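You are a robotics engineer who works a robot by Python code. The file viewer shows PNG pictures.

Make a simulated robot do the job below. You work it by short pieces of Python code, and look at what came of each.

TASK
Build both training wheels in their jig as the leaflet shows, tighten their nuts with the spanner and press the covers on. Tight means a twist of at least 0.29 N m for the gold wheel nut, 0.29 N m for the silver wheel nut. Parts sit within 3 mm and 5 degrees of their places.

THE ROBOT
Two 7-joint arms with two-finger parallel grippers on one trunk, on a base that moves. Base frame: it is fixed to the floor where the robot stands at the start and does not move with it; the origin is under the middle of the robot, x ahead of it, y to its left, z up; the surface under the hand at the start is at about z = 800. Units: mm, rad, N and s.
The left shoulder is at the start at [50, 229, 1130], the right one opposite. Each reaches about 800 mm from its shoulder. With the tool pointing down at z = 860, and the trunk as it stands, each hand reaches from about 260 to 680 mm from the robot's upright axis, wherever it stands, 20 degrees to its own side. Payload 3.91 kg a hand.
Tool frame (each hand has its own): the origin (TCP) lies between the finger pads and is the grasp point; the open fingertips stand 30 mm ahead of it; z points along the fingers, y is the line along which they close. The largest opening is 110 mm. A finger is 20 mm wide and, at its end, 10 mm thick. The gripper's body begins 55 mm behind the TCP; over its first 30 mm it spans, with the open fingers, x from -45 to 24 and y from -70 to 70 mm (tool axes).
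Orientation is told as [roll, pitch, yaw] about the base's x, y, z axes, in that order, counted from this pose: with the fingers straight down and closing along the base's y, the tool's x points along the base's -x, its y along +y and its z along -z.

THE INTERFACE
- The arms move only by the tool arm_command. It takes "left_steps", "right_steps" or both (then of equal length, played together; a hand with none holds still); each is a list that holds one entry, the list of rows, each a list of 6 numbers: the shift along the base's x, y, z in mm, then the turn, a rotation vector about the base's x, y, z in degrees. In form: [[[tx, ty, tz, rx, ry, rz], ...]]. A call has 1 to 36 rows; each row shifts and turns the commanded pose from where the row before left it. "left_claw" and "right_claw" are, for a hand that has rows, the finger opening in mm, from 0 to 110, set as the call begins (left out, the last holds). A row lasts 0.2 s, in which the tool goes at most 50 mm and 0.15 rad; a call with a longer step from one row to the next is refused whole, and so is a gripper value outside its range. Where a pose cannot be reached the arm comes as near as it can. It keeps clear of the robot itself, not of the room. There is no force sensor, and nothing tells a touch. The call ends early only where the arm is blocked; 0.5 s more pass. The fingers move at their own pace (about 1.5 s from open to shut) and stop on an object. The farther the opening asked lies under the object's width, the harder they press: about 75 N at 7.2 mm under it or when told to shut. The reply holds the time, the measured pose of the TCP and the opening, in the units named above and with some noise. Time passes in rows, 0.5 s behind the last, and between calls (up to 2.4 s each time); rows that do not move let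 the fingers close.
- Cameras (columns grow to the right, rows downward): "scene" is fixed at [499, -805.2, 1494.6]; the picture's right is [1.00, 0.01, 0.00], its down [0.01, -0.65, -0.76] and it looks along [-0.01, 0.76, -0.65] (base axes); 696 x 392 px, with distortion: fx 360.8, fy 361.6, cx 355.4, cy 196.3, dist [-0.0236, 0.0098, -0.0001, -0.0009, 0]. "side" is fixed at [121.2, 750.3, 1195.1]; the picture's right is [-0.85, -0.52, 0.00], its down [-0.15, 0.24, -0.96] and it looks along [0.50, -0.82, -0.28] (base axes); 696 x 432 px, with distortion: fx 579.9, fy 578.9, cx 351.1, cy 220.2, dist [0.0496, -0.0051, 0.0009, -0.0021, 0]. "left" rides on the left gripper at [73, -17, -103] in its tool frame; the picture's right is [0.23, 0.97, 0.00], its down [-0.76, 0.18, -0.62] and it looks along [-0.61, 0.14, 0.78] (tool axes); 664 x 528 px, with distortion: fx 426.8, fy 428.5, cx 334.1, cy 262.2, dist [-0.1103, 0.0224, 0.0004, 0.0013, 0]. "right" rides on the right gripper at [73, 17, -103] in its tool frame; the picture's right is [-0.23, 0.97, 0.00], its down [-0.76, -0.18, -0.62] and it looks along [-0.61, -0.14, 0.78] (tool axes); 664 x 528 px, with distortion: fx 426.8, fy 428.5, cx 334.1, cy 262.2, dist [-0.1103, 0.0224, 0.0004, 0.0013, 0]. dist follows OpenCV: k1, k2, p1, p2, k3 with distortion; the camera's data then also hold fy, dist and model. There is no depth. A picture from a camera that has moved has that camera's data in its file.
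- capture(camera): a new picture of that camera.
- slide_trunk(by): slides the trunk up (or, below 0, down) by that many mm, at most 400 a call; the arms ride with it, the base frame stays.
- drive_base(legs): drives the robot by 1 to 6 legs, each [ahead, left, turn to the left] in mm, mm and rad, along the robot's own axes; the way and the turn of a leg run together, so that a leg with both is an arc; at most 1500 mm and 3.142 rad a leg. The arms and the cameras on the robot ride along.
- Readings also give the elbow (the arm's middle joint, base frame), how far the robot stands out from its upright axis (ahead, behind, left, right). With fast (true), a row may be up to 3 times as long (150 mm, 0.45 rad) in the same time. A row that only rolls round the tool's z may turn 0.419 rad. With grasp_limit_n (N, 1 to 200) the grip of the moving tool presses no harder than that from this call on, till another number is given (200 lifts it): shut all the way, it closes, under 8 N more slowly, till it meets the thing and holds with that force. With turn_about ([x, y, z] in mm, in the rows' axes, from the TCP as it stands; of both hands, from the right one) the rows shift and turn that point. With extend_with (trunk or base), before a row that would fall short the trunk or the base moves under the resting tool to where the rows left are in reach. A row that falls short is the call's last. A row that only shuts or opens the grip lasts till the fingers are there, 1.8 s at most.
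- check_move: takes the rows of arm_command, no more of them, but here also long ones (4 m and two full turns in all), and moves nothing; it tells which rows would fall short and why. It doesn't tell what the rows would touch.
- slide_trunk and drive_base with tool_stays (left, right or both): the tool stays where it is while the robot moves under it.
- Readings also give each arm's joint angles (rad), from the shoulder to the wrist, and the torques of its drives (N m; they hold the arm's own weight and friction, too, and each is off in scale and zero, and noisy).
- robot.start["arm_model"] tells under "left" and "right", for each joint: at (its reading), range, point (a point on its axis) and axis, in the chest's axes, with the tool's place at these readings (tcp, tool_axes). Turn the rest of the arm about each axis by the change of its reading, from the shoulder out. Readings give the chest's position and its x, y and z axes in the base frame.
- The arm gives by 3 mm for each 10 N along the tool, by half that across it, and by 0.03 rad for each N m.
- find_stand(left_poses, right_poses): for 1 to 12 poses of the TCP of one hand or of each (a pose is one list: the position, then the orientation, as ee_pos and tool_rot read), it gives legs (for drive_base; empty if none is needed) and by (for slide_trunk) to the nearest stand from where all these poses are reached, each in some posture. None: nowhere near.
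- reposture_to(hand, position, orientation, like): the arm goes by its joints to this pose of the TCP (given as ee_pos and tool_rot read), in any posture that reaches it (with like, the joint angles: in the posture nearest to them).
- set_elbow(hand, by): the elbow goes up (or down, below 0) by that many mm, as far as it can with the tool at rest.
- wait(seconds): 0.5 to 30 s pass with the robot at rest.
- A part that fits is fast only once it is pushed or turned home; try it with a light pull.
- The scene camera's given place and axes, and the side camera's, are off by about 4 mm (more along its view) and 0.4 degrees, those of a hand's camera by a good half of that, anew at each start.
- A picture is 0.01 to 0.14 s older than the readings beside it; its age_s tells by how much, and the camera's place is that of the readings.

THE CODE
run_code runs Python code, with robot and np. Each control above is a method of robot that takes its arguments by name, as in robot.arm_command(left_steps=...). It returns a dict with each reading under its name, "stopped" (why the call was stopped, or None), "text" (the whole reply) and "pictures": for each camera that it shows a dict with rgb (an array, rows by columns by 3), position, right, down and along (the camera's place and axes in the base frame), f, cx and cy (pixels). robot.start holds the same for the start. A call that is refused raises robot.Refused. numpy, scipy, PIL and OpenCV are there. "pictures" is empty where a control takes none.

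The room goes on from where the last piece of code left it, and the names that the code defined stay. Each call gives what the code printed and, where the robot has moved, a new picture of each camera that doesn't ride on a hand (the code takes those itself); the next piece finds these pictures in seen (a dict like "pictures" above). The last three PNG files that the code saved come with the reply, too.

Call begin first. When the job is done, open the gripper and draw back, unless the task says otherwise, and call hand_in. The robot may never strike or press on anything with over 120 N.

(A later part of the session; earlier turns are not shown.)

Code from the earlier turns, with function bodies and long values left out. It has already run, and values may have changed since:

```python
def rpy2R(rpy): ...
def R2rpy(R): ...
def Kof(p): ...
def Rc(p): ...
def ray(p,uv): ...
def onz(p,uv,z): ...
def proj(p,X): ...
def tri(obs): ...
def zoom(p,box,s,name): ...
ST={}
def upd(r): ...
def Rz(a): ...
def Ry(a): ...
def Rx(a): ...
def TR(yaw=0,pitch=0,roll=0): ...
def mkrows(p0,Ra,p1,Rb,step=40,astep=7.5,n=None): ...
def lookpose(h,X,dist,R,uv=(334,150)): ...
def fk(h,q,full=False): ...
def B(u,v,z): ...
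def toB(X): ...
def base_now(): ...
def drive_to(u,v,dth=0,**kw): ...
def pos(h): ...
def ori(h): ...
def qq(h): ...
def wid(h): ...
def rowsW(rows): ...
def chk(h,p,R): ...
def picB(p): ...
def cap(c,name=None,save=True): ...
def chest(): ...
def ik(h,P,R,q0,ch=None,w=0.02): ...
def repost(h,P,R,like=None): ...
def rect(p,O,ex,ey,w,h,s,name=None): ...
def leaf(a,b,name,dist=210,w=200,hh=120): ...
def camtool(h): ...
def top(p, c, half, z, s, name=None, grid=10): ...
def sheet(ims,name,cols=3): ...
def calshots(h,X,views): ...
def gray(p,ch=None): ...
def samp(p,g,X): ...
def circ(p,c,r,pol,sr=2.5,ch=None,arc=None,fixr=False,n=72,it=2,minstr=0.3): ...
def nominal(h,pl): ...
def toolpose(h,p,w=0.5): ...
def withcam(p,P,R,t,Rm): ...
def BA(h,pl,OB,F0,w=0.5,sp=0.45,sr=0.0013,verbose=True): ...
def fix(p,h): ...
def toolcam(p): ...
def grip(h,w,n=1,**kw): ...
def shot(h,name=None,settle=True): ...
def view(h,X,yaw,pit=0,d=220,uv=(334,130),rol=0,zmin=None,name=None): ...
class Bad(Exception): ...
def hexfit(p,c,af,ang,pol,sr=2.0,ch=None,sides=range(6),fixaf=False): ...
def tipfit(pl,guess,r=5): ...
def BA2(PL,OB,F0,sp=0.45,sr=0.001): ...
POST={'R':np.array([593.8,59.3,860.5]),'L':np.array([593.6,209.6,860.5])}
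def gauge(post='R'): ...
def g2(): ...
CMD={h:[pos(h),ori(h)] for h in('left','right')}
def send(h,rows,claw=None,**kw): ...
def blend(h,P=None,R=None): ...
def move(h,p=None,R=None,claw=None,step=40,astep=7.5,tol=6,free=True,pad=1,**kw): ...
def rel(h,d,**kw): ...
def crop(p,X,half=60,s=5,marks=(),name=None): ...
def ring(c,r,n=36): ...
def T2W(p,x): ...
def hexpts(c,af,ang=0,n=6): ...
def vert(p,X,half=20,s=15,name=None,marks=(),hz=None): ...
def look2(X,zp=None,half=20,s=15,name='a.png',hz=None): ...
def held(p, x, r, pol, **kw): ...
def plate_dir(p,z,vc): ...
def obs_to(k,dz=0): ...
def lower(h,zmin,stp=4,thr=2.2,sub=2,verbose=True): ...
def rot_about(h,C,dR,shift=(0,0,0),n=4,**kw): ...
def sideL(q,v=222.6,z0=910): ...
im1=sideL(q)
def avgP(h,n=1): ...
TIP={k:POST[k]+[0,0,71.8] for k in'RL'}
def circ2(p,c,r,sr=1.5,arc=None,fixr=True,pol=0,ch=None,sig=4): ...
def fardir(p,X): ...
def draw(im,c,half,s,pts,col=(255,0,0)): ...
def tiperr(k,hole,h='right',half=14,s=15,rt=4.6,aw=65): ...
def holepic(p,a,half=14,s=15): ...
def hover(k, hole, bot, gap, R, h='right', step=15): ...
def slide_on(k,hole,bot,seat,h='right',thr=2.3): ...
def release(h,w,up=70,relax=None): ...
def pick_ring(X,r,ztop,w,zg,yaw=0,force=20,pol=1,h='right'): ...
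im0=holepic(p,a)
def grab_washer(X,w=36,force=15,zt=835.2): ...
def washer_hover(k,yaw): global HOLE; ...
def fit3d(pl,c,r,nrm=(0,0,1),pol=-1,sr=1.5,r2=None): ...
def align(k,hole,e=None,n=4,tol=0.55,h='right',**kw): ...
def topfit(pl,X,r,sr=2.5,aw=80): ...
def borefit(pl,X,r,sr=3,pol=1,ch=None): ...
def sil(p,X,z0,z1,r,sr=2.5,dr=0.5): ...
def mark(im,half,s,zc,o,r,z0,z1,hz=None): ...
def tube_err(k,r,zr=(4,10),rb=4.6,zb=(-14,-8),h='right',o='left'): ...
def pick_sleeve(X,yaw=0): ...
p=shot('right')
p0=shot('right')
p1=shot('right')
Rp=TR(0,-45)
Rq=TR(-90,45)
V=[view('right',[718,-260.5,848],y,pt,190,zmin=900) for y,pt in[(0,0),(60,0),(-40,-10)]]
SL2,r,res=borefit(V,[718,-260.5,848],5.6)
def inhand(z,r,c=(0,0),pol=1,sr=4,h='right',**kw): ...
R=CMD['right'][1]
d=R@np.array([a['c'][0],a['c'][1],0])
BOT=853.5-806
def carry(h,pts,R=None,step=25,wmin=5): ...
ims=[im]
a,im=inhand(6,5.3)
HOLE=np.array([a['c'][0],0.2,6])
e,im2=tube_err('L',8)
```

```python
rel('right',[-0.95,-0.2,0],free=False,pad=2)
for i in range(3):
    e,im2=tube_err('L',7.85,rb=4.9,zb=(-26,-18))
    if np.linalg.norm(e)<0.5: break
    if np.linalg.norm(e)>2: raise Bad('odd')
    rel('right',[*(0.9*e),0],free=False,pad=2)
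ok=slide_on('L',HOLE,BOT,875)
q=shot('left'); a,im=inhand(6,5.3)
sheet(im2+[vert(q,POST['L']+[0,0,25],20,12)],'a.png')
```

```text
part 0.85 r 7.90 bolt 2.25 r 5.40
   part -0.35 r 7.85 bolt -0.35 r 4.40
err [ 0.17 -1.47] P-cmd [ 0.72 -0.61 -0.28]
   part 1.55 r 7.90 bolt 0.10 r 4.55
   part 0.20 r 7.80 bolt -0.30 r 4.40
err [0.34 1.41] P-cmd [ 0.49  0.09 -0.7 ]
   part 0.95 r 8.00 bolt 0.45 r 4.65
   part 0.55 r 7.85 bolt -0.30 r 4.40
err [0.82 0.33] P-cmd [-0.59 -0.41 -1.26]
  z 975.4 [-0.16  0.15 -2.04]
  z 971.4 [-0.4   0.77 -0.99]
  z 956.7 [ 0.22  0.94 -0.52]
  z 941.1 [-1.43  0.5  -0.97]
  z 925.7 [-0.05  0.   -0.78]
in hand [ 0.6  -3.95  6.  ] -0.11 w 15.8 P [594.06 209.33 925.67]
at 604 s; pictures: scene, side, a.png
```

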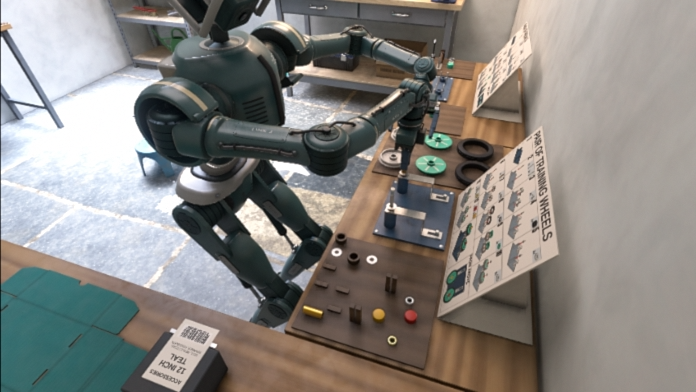

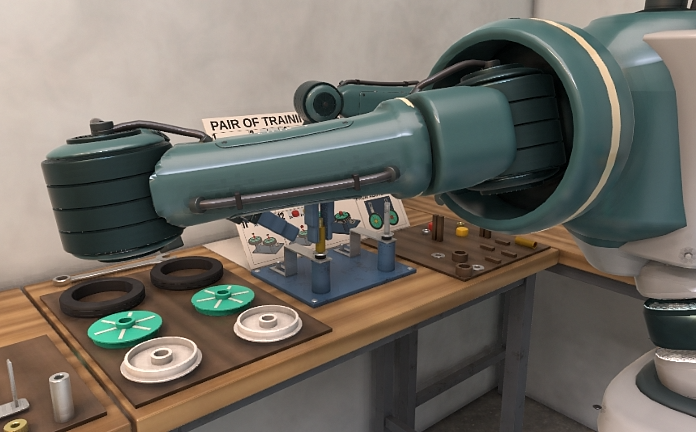

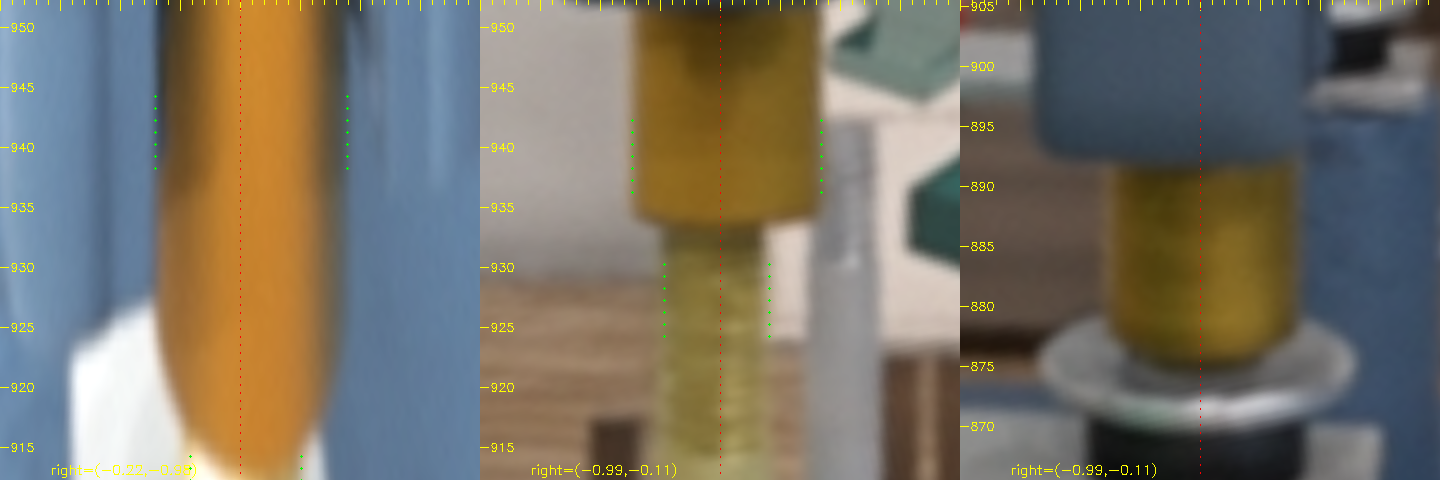

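```python
rel('right',[0,0,-3],step=1.5,free=False)
release('right',32,70,relax=0); qa=shot('left')
move('right',[540,-150,985],TR(0),claw=28)
obs_to('R')
Rp=TR(0,-45); zt_=Rp[:,2]; Pg=np.array([506,-250.3,814.0])-zt_*30
move('right',Pg+[0,0,90],Rp); move('right',Pg+[0,0,30],step=15); print(qq('right'),toB(ST['right_elbow']))
p=shot('right'); im0=top(p,[506,-250],30,814,7)
move('right',Pg+[0,0,4],step=6); lower('right',Pg[2]-1,1.5,thr=0.9)
p0=shot('right'); im1=top(p0,[506,-250],30,814,7)
grip('right',0,grasp_limit_n=6); p1=shot('right'); print(wid('right'),p1['P'])
sheet([im0,im1,top(p1,[506,-250],30,814,7),vert(qa,POST['L']+[0,0,45],35,6)],'a.png',4)
```

```text
RESYNC [-2.17 -4.03 -1.29] time_s: 616.5
left_ee_pos: [532.4, -7.2, 944.1]
left_tool_rot: [0.008, -0.956, -1.192]
left_gripper_width: 109.8
left_joint angles: [1.265, 0.942, -1.574, 2.423, 0.562, -0.815, 0.902]
left_joint torques: [10.28, 0.69, 6.14, 2.29, -0.47, 0.42, 0.09]
left_elbow: [520.8, 433.7, 1067.3]
right_ee_pos: [3
move err right [2.17 4.03 1.29] [0.17 2.37 0.15]
Traceback (most recent call last):
  File "code66", line 7, in <module>
    move('right',Pg+[0,0,90],Rp); move('right',Pg+[0,0,30],step=15); print(qq('right'),toB(ST['right_elbow']))
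    ~~~~^^^^^^^^^^^^^^^^^^^^^^^^
  File "code26", line 34, in move
    if r.get('bad') or np.linalg.norm(e)>tol or np.linalg.norm(ea)>3: raise Bad('move')
                                                                      ^^^^^^^^^^^^^^^^^
Bad: move
at 616 s; pictures: scene, side
```

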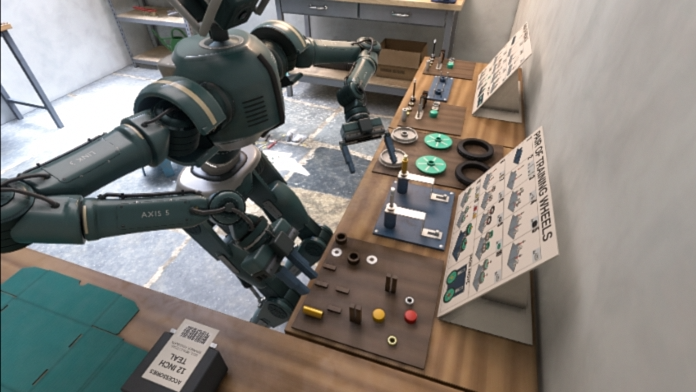

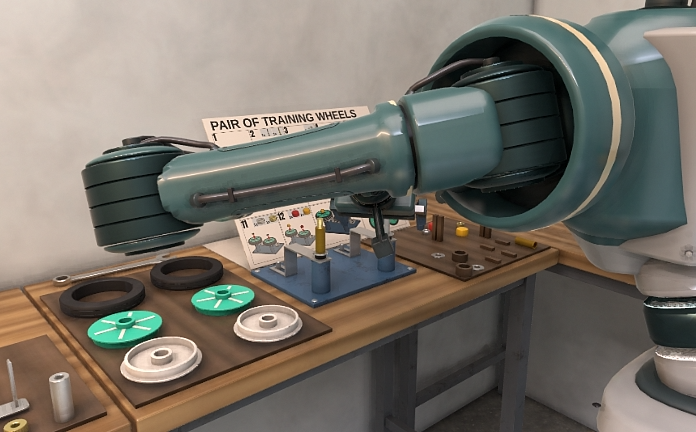

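```python
print(qq('right'),toB(ST['right_elbow']),pos('right'))
print(chk('right',Pg+[0,0,30],Rp))
move('right',Pg+[0,0,30],Rp,step=15); print(qq('right'),toB(ST['right_elbow']))
for i in range(2):
    p=shot('right'); blend('right',p['P'],p['Rt']); move('right',Pg+[0,0,30-10*(i+1)],Rp)
p=shot('right'); im0=top(p,[506,-250],30,814,7)
move('right',Pg+[0,0,4],step=6); lower('right',Pg[2]-1,1.5,thr=0.9)
p0=shot('right'); im1=top(p0,[506,-250],30,814,7)
grip('right',0,grasp_limit_n=6); p1=shot('right'); print(wid('right'),p1['P'])
sheet([im0,im1,top(p1,[506,-250],30,814,7),vert(qa,POST['L']+[0,0,45],35,6)],'a.png',4)
```

```text
[ 1.12  1.77 -1.46  2.51  0.67 -0.84  1.11] [ 135.11 -430.61 1148.6 ] [ 486.96 -246.27  926.5 ]
every row is in reach
[ 1.02  1.7  -1.64  2.43  0.25 -0.75  1.38] [ 158.32 -438.51 1139.5 ]
  z 837.7 [-0.07  0.18  0.03]
  z 837.3 [1.01 0.94 1.2 ]
14.9 [ 485.56 -249.81  837.22]
at 625 s; pictures: scene, side, a.png
```

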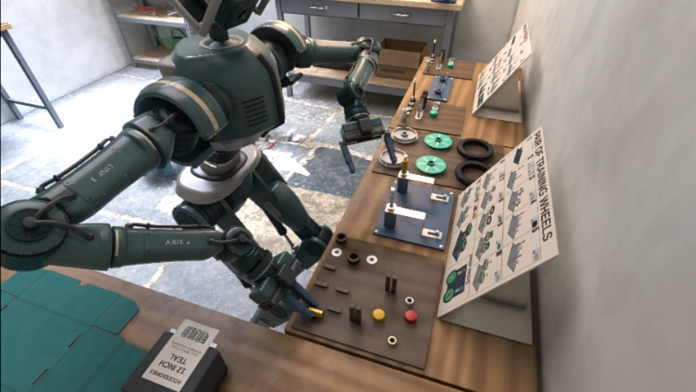

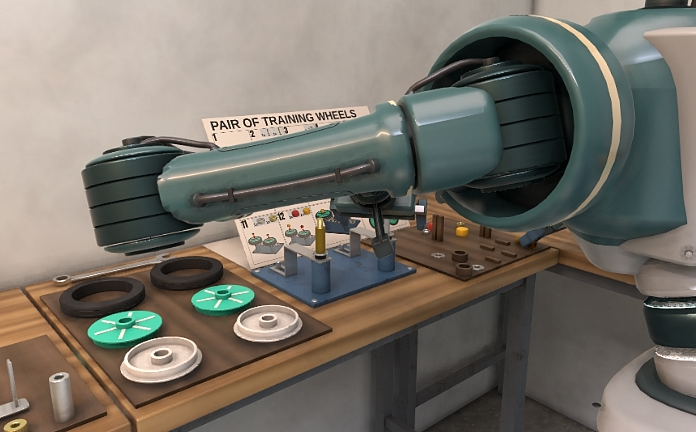

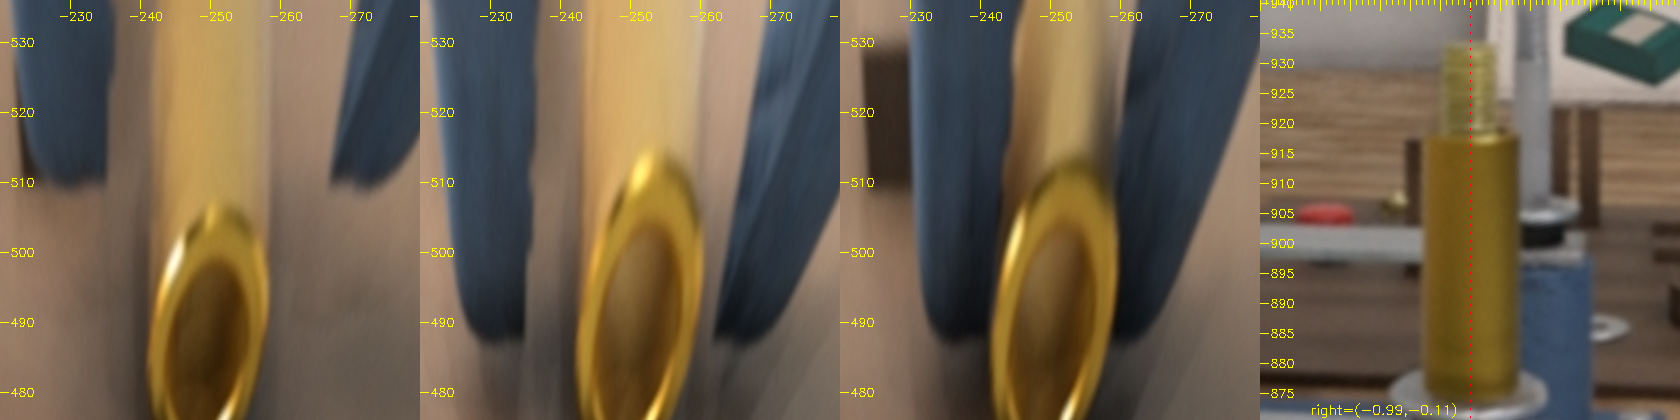

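```python
grip('right',24)
lower('right',831,1.5,thr=2.2); p=shot('right'); e=p['P']-CMD['right'][0]; rel('right',[0,0,max(0,e[2]-1.0)],free=False)
grip('right',0,grasp_limit_n=6); p1=shot('right'); print(wid('right'),p1['P'])
rel('right',[1,0,8],step=2); rel('right',[5,0,15],step=5); upd(robot.wait(seconds=1)); p2=shot('right'); print(wid('right'))
sheet([crop(p,T2W(p,[5,0,22]),70,3.5) for p in(p1,p2)],'a.png')
```

```text
z 835.4 [-0.    0.76  0.75]
  z 833.6 [-0.28  1.43  0.45]
  z 833.6 [-0.31  1.4   1.95]
  z 833.5 [0.25 1.14 2.49]
14.9 [ 485.37 -249.17  833.61]
14.9
at 635 s; pictures: scene, side, a.png
```

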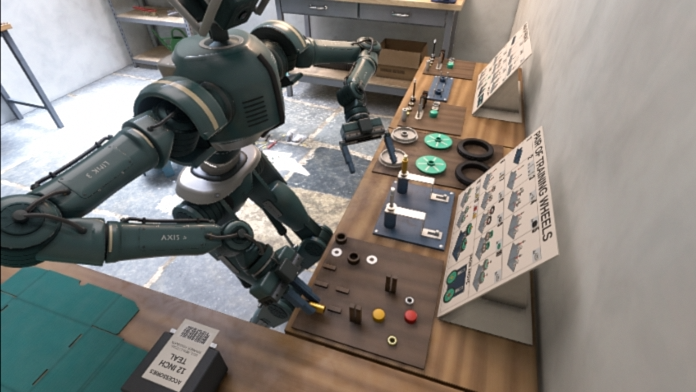

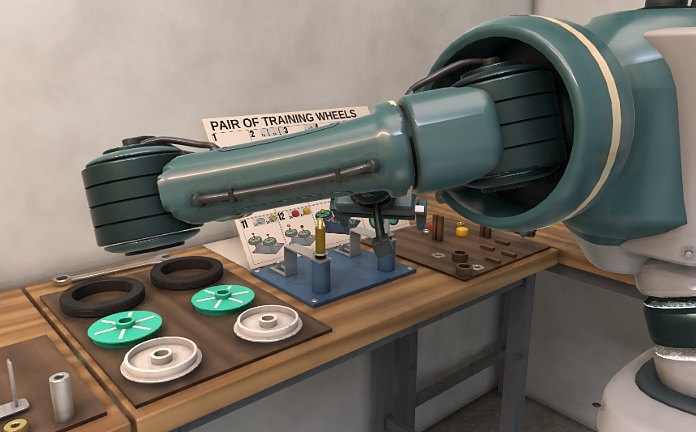

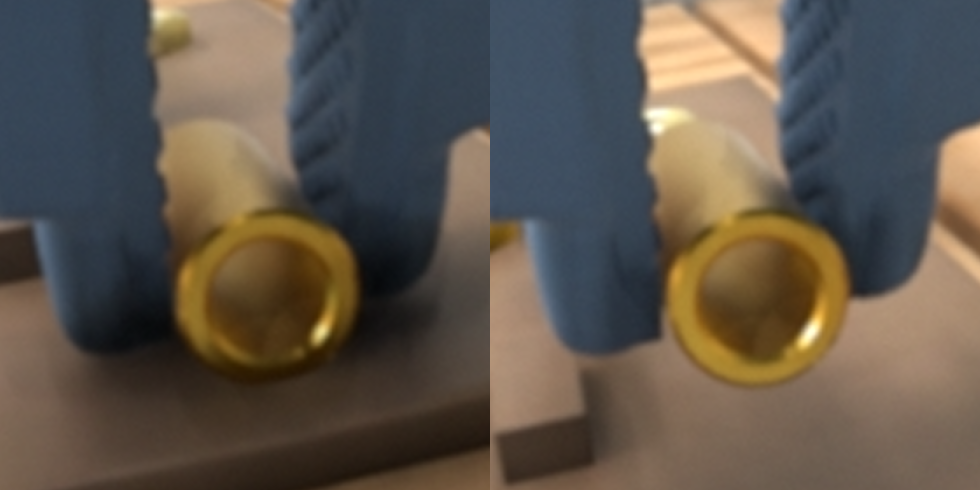

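```python
END=p1['Rt'].T@(np.array([527.5,p1['P'][1],814])-p1['P']); AX=p1['Rt'].T@np.array([1,0,0.]); print(END,AX)
carry('right',[[515,-245,900]],step=15)
carry('right',[[560,-200,960]],TR(0,-10),step=15)
carry('right',[[590,-100,1000]],TR(-90,10),step=15)
Rq=TR(-90,45)
carry('right',[TIP['R']+[0,-30,30]-Rq@END],Rq,step=15)
carry('right',[TIP['R']+[0,0,8]-Rq@END],Rq,step=10)
p=shot('right'); q=shot('left')
sheet([vert(p,TIP['R']+[0,0,10],25,8,hz=45),vert(q,TIP['R']+[0,0,10],25,8,hz=45),crop(p,TIP['R'],60,4)],'a.png')
```

```text
[-15.6    0.15  43.78] [-0.7   0.    0.71]
w 14.9
w 14.9
w 14.9
w 14.9
w 14.9
at 645 s; pictures: scene, side, a.png
```

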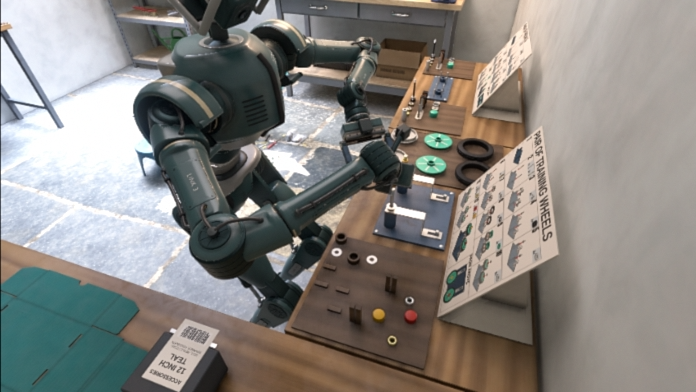

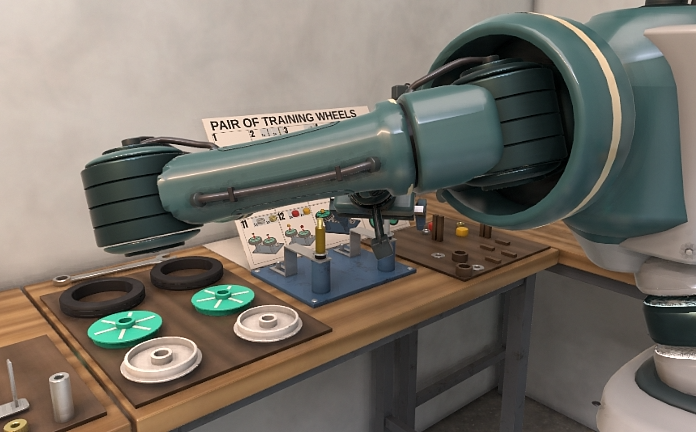

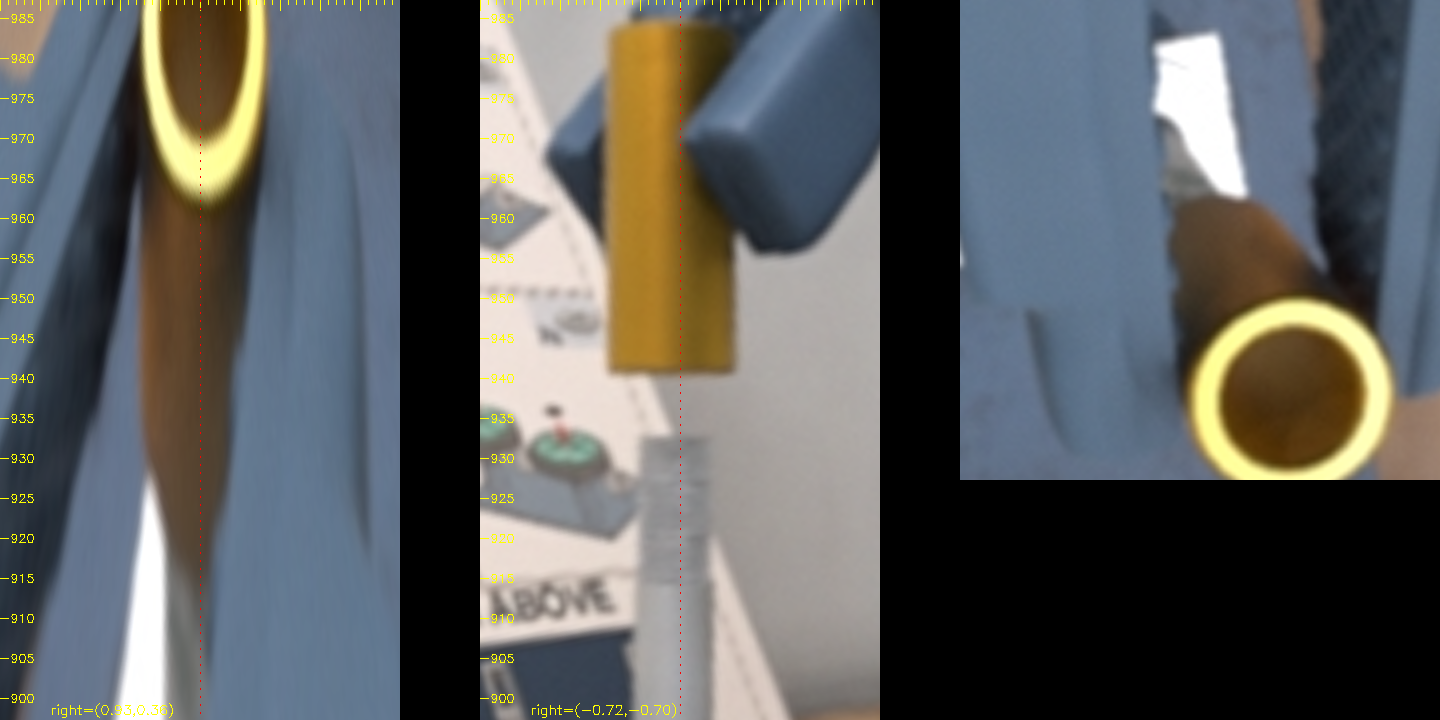

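```python
rel('right',[0.2,-0.7,-6],step=3,free=False,pad=2)
p=shot('right'); q=shot('left'); T=TIP['R']
o1,r1,ex=sil(q,T,T[2]+4,T[2]+10,7.85); o2,r2,_=sil(q,T,T[2]-8,T[2]-2,4.5); print(o1,r1,o2,r2,T2W(p,END))
ims=[vert(p,TIP['R']+[0,0,-5],15,10,hz=25),vert(q,TIP['R'],15,10,hz=25)]
if abs(o1-o2)<0.7 and abs(T2W(p,END)[0]-T[0])<1.0:
    b=lower('right',CMD['right'][0][2]-10,5)
    q=shot('left'); ims.append(vert(q,TIP['R']+[0,0,10],15,10,hz=25)); print(b)
sheet(ims,'a.png')
```

```text
-1.2500000000000044 8.049999999999997 -0.7500000000000062 4.249999999999999 [594.29  59.47 934.25]
  z 971.3 [0.76 0.46 0.06]
  z 966.4 [ 1.1  -0.63  0.07]
False
at 649 s; pictures: scene, side, a.png
```

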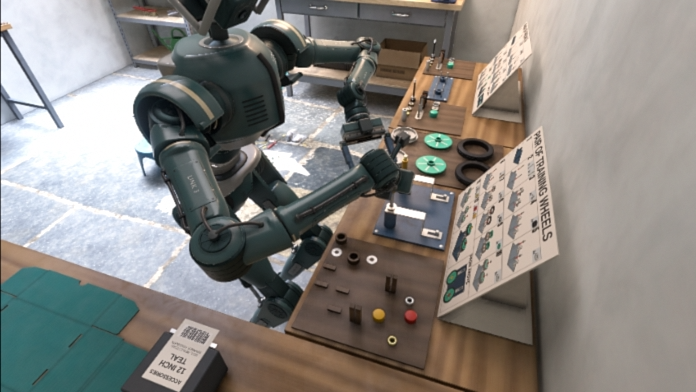

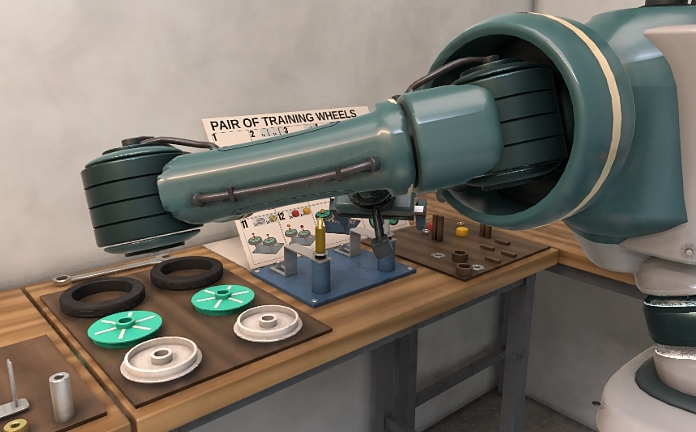

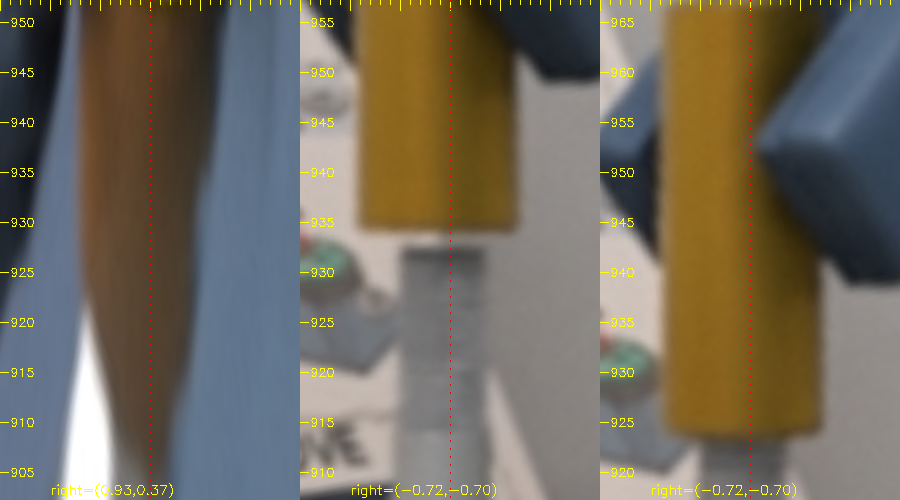

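```python
b=lower('right',CMD['right'][0][2]-47.5,12,sub=5)
grip('right',34); rel('right',[0,-25,25],step=8); rel('right',[0,-40,60],step=20); qa=shot('left')
move('right',[540,-150,1000],TR(0))
move('left',[508,156,1030]); move('left',[540,340,1000],TR(0))
WH={'w1':[536,350,822],'w2':[536,503,822],'g1':[657,350,822],'g2':[657,503,822],'t1':[800,350,824],'t2':[795,490,824]}
V=[view('left',[560,425,820],0,10,330),view('left',[690,425,820],0,0,330),view('left',[600,425,820],-80,0,330)]
top(V[0],[600,425],150,822,4,'a.png',grid=20); top(V[1],[720,425],170,822,3.5,'b.png',grid=20); vert(qa,POST['R']+[0,0,45],35,6,'c.png');
```

```text
z 953.6 [ 1.35 -0.56 -0.68]
  z 942.9 [-0.07 -2.3   0.59]
  z 931.2 [ 0.88 -2.2   0.88]
  z 917.9 [ 0.38 -0.54 -0.87]
move err left [ 2.82  0.23 -2.51] [-0.11  0.14  0.07]
at 670 s; pictures: scene, side, a.png, b.png, c.png
```

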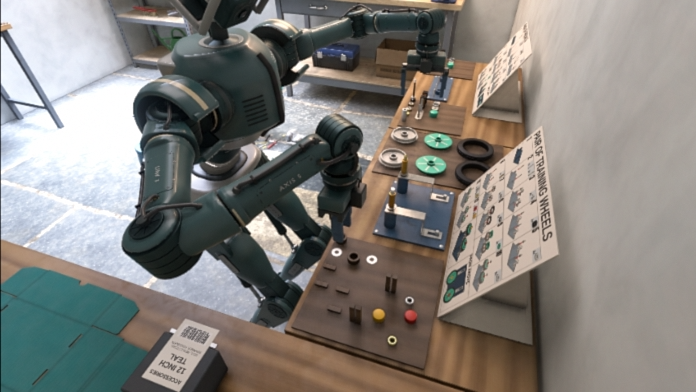

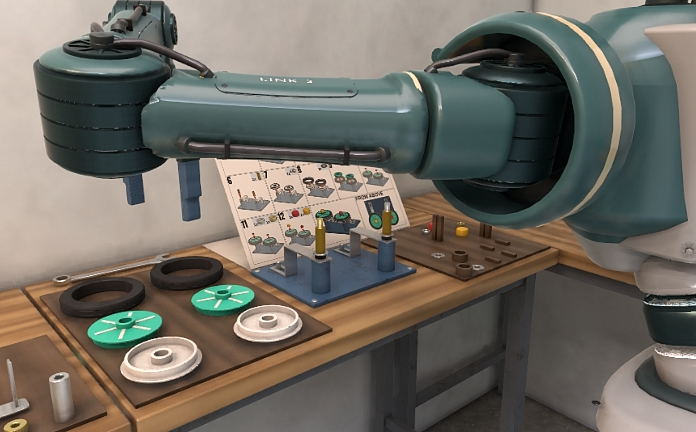

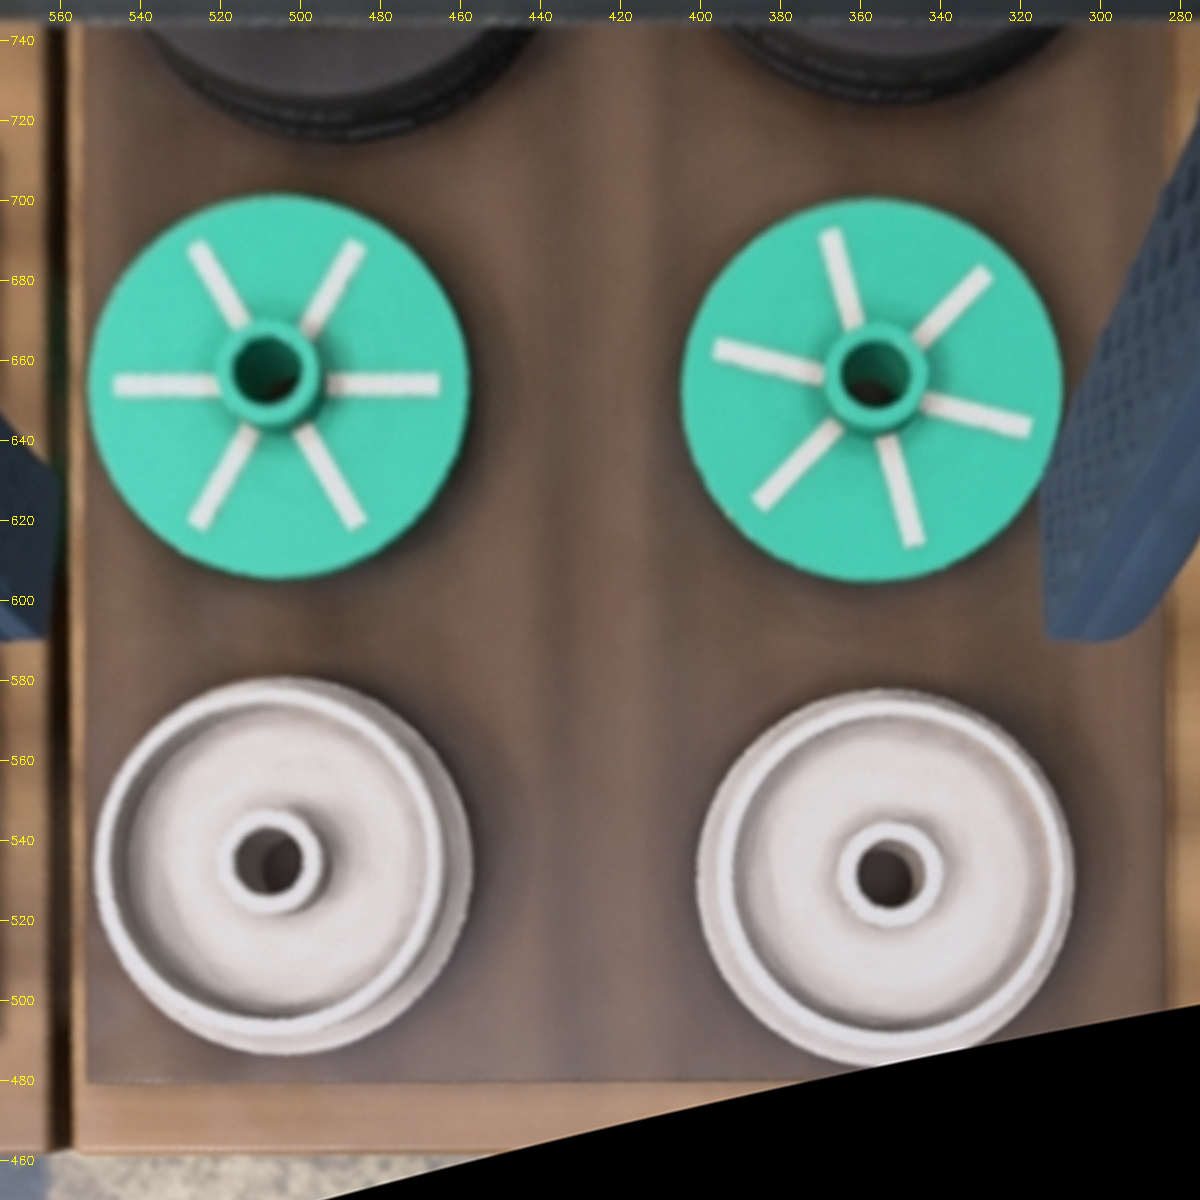

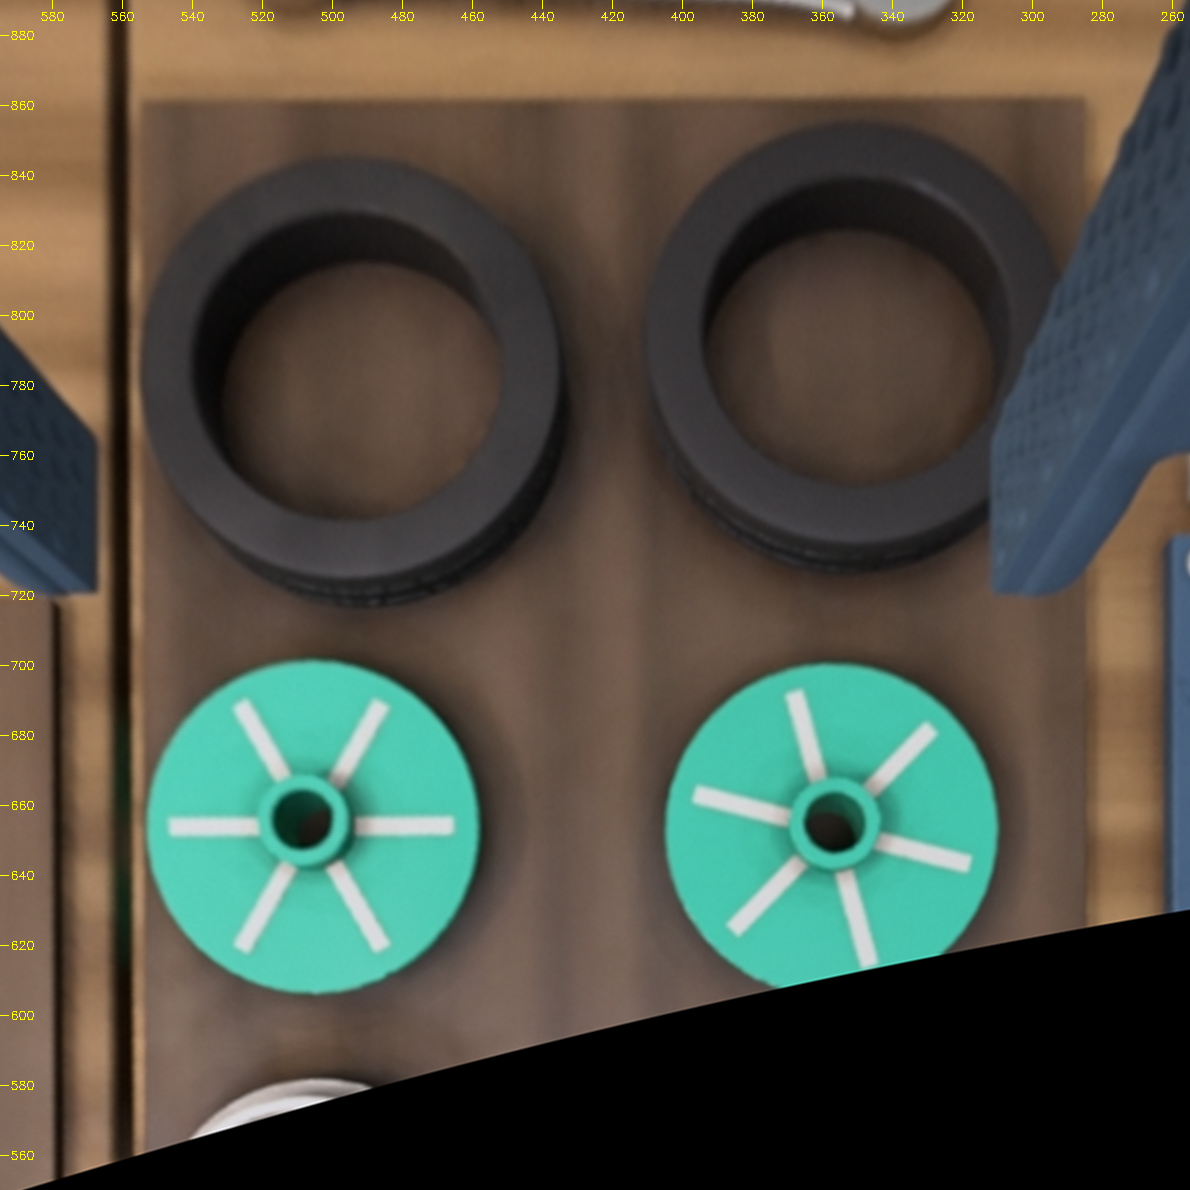

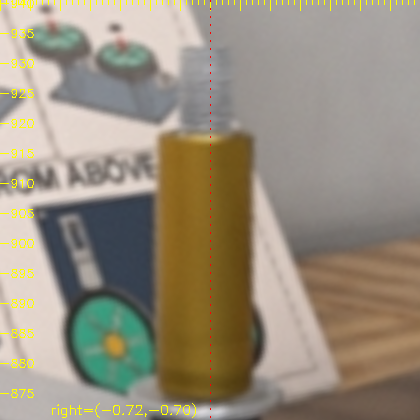

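```python
X=np.array([532,354,818.]); R=TR(0,-50); P=lookpose('left',X,230,R,(334,130)); print(P,chk('left',P,R))
R2=TR(-90,-50); P2=lookpose('left',[654,358,818],230,R2,(334,130)); print(P2)
move('left',[660,480,960],TR(-90,-20)); move('left',P2+[0,0,15],R2); s1=shot('left')
move('left',[540,470,905],R2); s2=shot('left')
move('left',[540,470,960],R2)
sheet([vert(s1,[654,358,820],55,6,hz=25),vert(s2,[532,354,820],55,6,hz=25),s1['rgb'][:330][::-1,::-1],s2['rgb'][:330][::-1,::-1]],'a.png',2)
for nm,X,r,pol in(('w1',[531.5,353,824],8.5,1),('w2',[534.5,507,824],8.5,1),('g1',[654,357,830],8.5,1),('g2',[654.5,506,830],8.5,1)):
    pp=[V[0],V[2]]+([V[1]] if nm[0]=='g' else [])
    print(nm,borefit(pp,X,r,pol=pol))
```

```text
[440.88 352.4  881.81] left hand would fall short: row 7, 8, 9, 10 (row 7: joint 4 at its end (1 is at the shoulder); short by 6.0 mm and 0.035 rad; the last pose is in reach with the trunk moved by 100.0 mm; with extend_with the robot looks for a place from which the rows are in reach)
[652.4  449.12 881.81]
w1 (array([530.77, 353.28, 827.62]), np.float64(8.35), [array([ 0.2, -0.4]), array([0.3, 0.2])])
w2 (array([536.51, 508.26, 819.59]), np.float64(9.0), [array([-1.3,  1.7]), array([-1.9, -1.9])])
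g1 (array([653.39, 357.15, 827.68]), np.float64(8.5), [array([ 0.3, -0.2]), array([0.3, 0.2]), array([-0.2, -0.3])])
g2 (array([654.41, 506.63, 827.53]), np.float64(8.45), [array([ 0.2, -0.2]), array([0.1, 0.2]), array([-0.1,  0. ])])
at 676 s; pictures: scene, side, a.png
```

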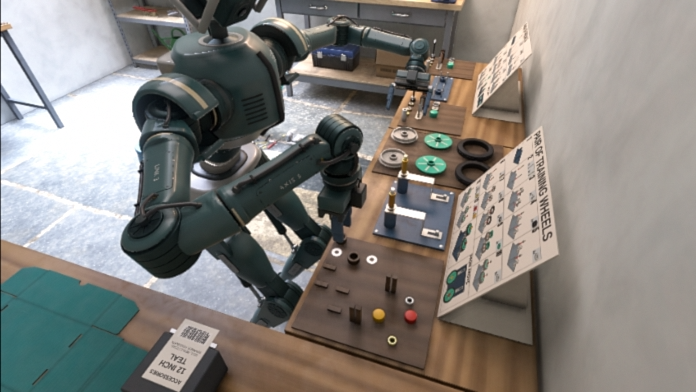

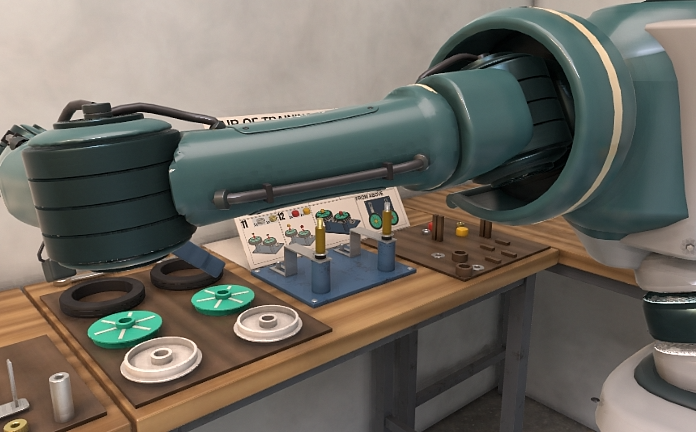

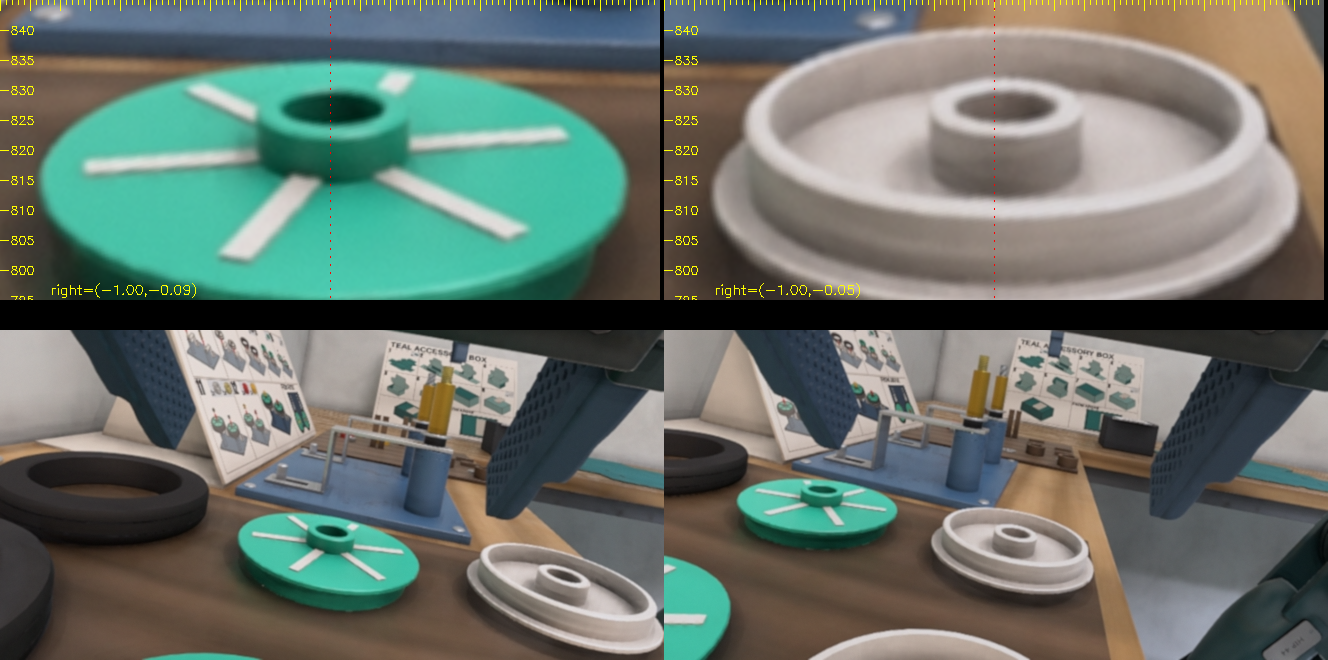

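```python
def robs(k,z,dist=135):
    yaw=50 if k=='L' else 85; R=TR(yaw,-55); d=Rz(yaw-3)@np.array([1,0,0.]); P=POST[k]-d*dist; P[2]=z
    if np.linalg.norm(CMD['right'][0][:2]-P[:2])>30:
        move('right',[*CMD['right'][0][:2],1000]); move('right',[P[0],P[1],1000],R)
    move('right',P,R,step=25)
def pick_white(X,yaw=0):
    move('left',[X[0],X[1],960],TR(yaw),claw=100); move('left',[X[0],X[1],875],step=25,pad=2)
    p=shot('left'); a=circ2(p,[X[0],X[1],827.3],8.5,2.5,pol=1); print(a,p['P']-CMD['left'][0]); off=0.5*(p['P']-CMD['left'][0])
    move('left',[a['c'][0]-off[0],a['c'][1]-off[1],847.5],step=8,pad=2)
    grip('left',0,grasp_limit_n=7); grip('left',0,grasp_limit_n=15); p1=shot('left'); print(wid('left'),p1['P'])
    rel('left',[0,0,10],step=4); carry('left',[[X[0],X[1],1000]])
    return p1['P'][2]
zP=pick_white([530.8,353.3])
grip('right',70); robs('L',908)
carry('left',[[593.6,260,1000]])
a,im0=inhand(zP-827.3,8.5,h='left'); HOLE=a['c']; BOT=zP-806
hover('L',HOLE,BOT,10,TR(0),h='left',step=25); hover('L',HOLE,BOT,-12,TR(0),h='left',step=6)
p=shot('left'); q=shot('right'); H=T2W(p,HOLE); print(H)
im=top(p,TIP['L'],16,932.3,14); draw(im,TIP['L'],16,14,ring(H,4.6,24),(0,255,0))
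sheet([im0,im,vert(q,TIP['L']+[0,0,-14],18,12)],'a.png')
```

```text
{'c': array([530.15, 352.7 , 827.3 ]), 'r': 8.5, 'score': np.float32(3.3240702)} [-0.21 -0.09  0.15]
85.2 [528.68 353.84 846.94]
w 85.2
w 85.2
in hand [ 0.45  0.3  19.64] 3.03 w 85.2 P [ 595.51  259.95 1001.75]
[594.56 208.6  942.8 ]
at 697 s; pictures: scene, side, a.png
```

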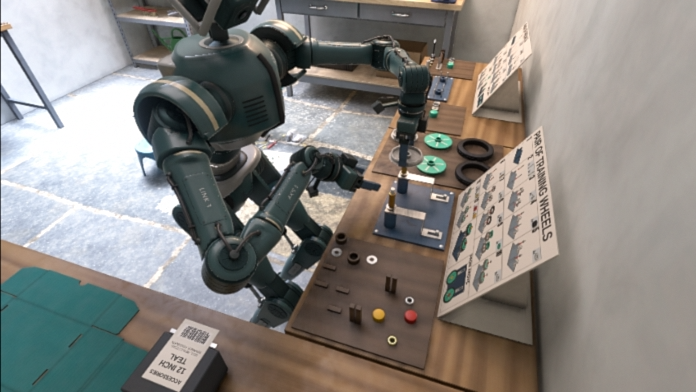

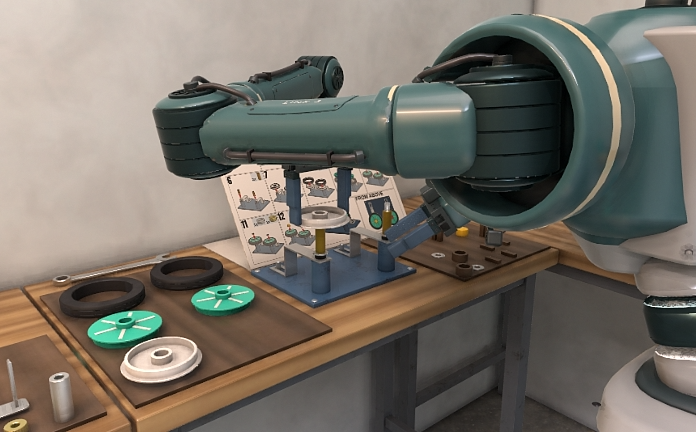

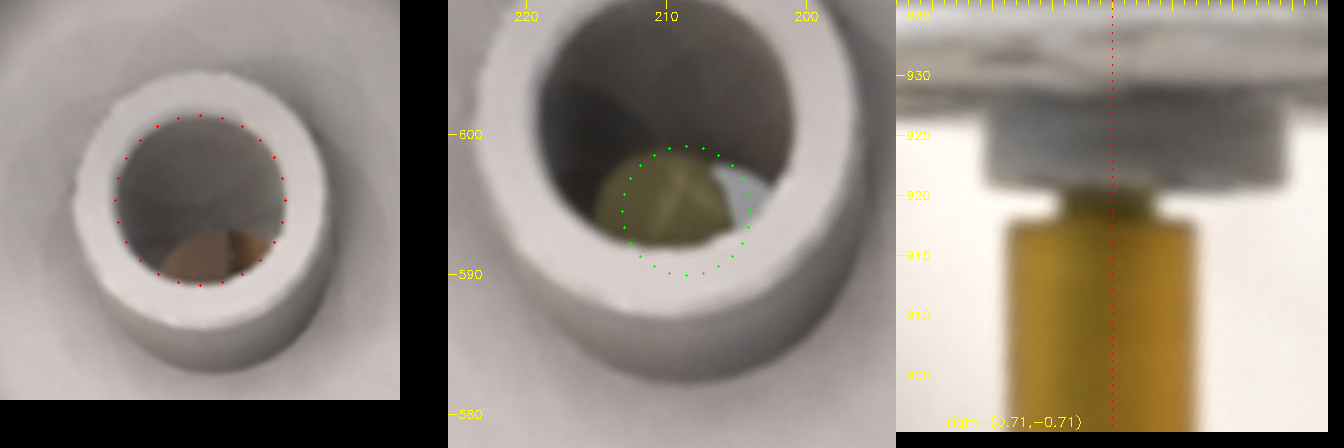

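```python
def hub_err(k,hole,hub=True):
    p=shot('left',settle=False); q=shot('right',settle=False); T=TIP[k]; H=T2W(p,hole)
    fd=fardir(p,T); a=circ2(p,T,4.6,2.0,arc=[(fd-75,fd+75)]); et=(a['c']-H)[:2]
    im=top(p,T,16,T[2],13); draw(im,T,16,13,ring(H,4.6,24),(0,255,0)); draw(im,T,16,13,ring(a['c'],4.6,24))
    ex1=np.array([np.sin(np.radians(fd)),-np.cos(np.radians(fd))])
    o1,r1,ex=sil(q,T,922.5,925.5,12.5); o2,r2,_=sil(q,T,908,915,7.85); o3,r3,_=sil(q,T,918.6,919.4,4.3)
    e=np.linalg.solve([ex1,ex[:2]],[ex1@et,o2-o1])
    im2=vert(q,T+[0,0,-14],18,12); mark(im2,18,12,T[2]-14,o1,r1,922.5,925.5); mark(im2,18,12,T[2]-14,o2,r2,908,915)
    print('tip err',et,'hub %.2f r%.2f sleeve %.2f bolt %.2f'%(o1,r1,o2,o3),'e',e); return e,[im,im2]
rel('left',[-1.65,2.35,-0.8],free=False,pad=2)
for i in range(4):
    e,ims=hub_err('L',HOLE)
    if np.linalg.norm(e)<0.45: break
    if np.linalg.norm(e)>2.5: raise Bad('odd')
    rel('left',[*(0.8*e),0],free=False,pad=2)
b=lower('left',CMD['left'][0][2]-9,3,thr=2.6)
q=shot('right'); sheet(ims+[vert(q,TIP['L']+[0,0,-14],18,12)],'a.png'); print(b)
```

```text
tip err [ 1.99 -0.9 ] hub -1.35 r12.65 sleeve -0.85 bolt -0.25 e [-0.76 -1.46]
tip err [2.35 0.39] hub -1.15 r12.70 sleeve -1.15 bolt -0.50 e [-0.16 -0.16]
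  z 957.5 [ 0.71 -0.63  0.03]
  z 955.9 [ 0.88 -0.83  1.4 ]
  z 952.8 [ 0.51 -0.79  1.31]
False
at 701 s; pictures: scene, side, a.png
```

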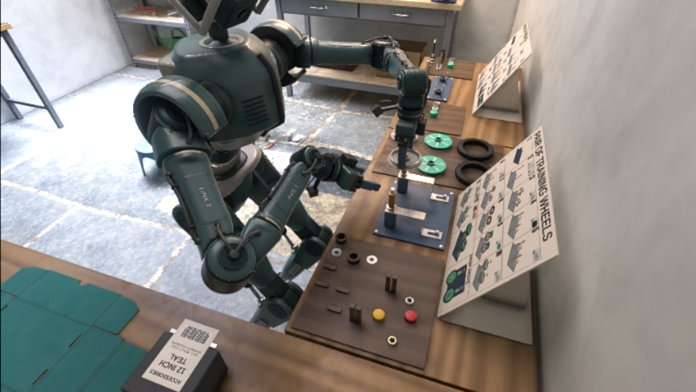

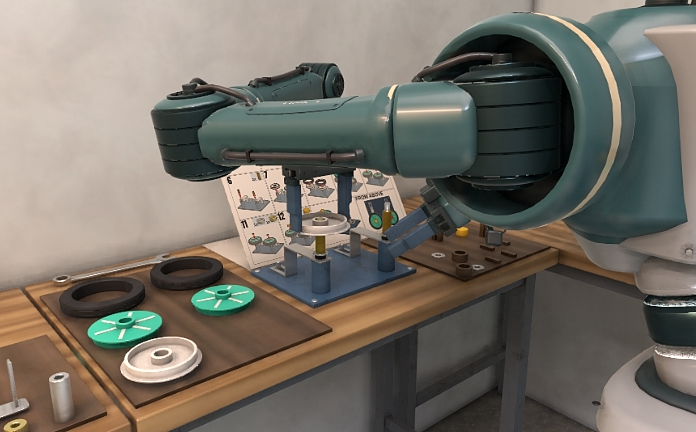

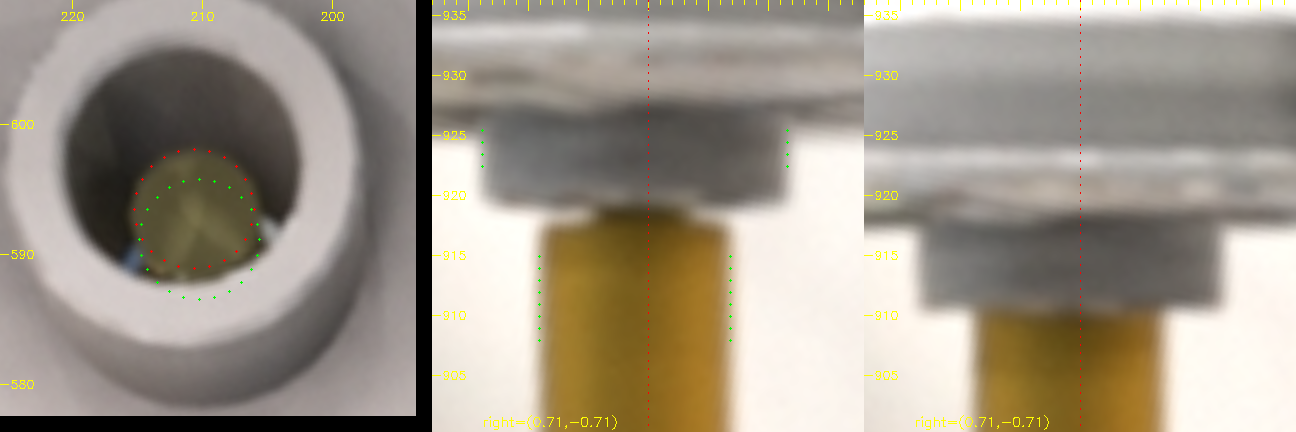

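```python
b=lower('left',922,10,thr=3,sub=4); b=b or lower('left',913,2,thr=2.5); print(b)
release('left',104,75); qa=shot('right'); ima=vert(qa,POST['L']+[0,0,35],55,6,hz=40)
zP=pick_white([535,507.3])
robs('R',908)
carry('left',[[593.6,300,1000],[593.6,100,1000]],step=35)
a,im0=inhand(zP-827.3,8.5,h='left'); HOLE=a['c']+[-0.7,0,0]; BOT=zP-806+0.8
hover('R',HOLE,BOT,10,TR(0),h='left',step=25); hover('R',HOLE,BOT,-12.5,TR(0),h='left',step=6)
e,ims=hub_err('R',HOLE); sheet(ims+[ima],'a.png')
```

```text
z 943.0 [ 0.1  -0.2   1.49]
  z 932.4 [ 0.48 -1.19  0.94]
  z 923.7 [-0.44 -1.21  1.7 ]
  z 919.0 [ 0.24 -0.31 -0.97]
  z 917.9 [ 0.89 -1.43 -0.14]
  z 917.3 [ 0.24 -0.3   1.33]
move err left [-0.35 -0.03  3.6 ] [-0.1  -0.24  0.19]
  z 917.1 [0.25 0.04 3.11]
True
{'c': array([532.65, 506.8 , 827.3 ]), 'r': 8.5, 'score': np.float32(2.9677217)} [-0.66 -0.13 -0.13]
85.3 [532.24 506.96 847.82]
w 85.3
w 85.3
in hand [-0.3   0.35 20.52] 2.84 w 85.3 P [593.16 101.06 999.89]
tip err [1.46 0.38] hub -0.05 r12.60 sleeve 0.55 bolt 0.70 e [0.64 0.2 ]
at 731 s; pictures: scene, side, a.png
```

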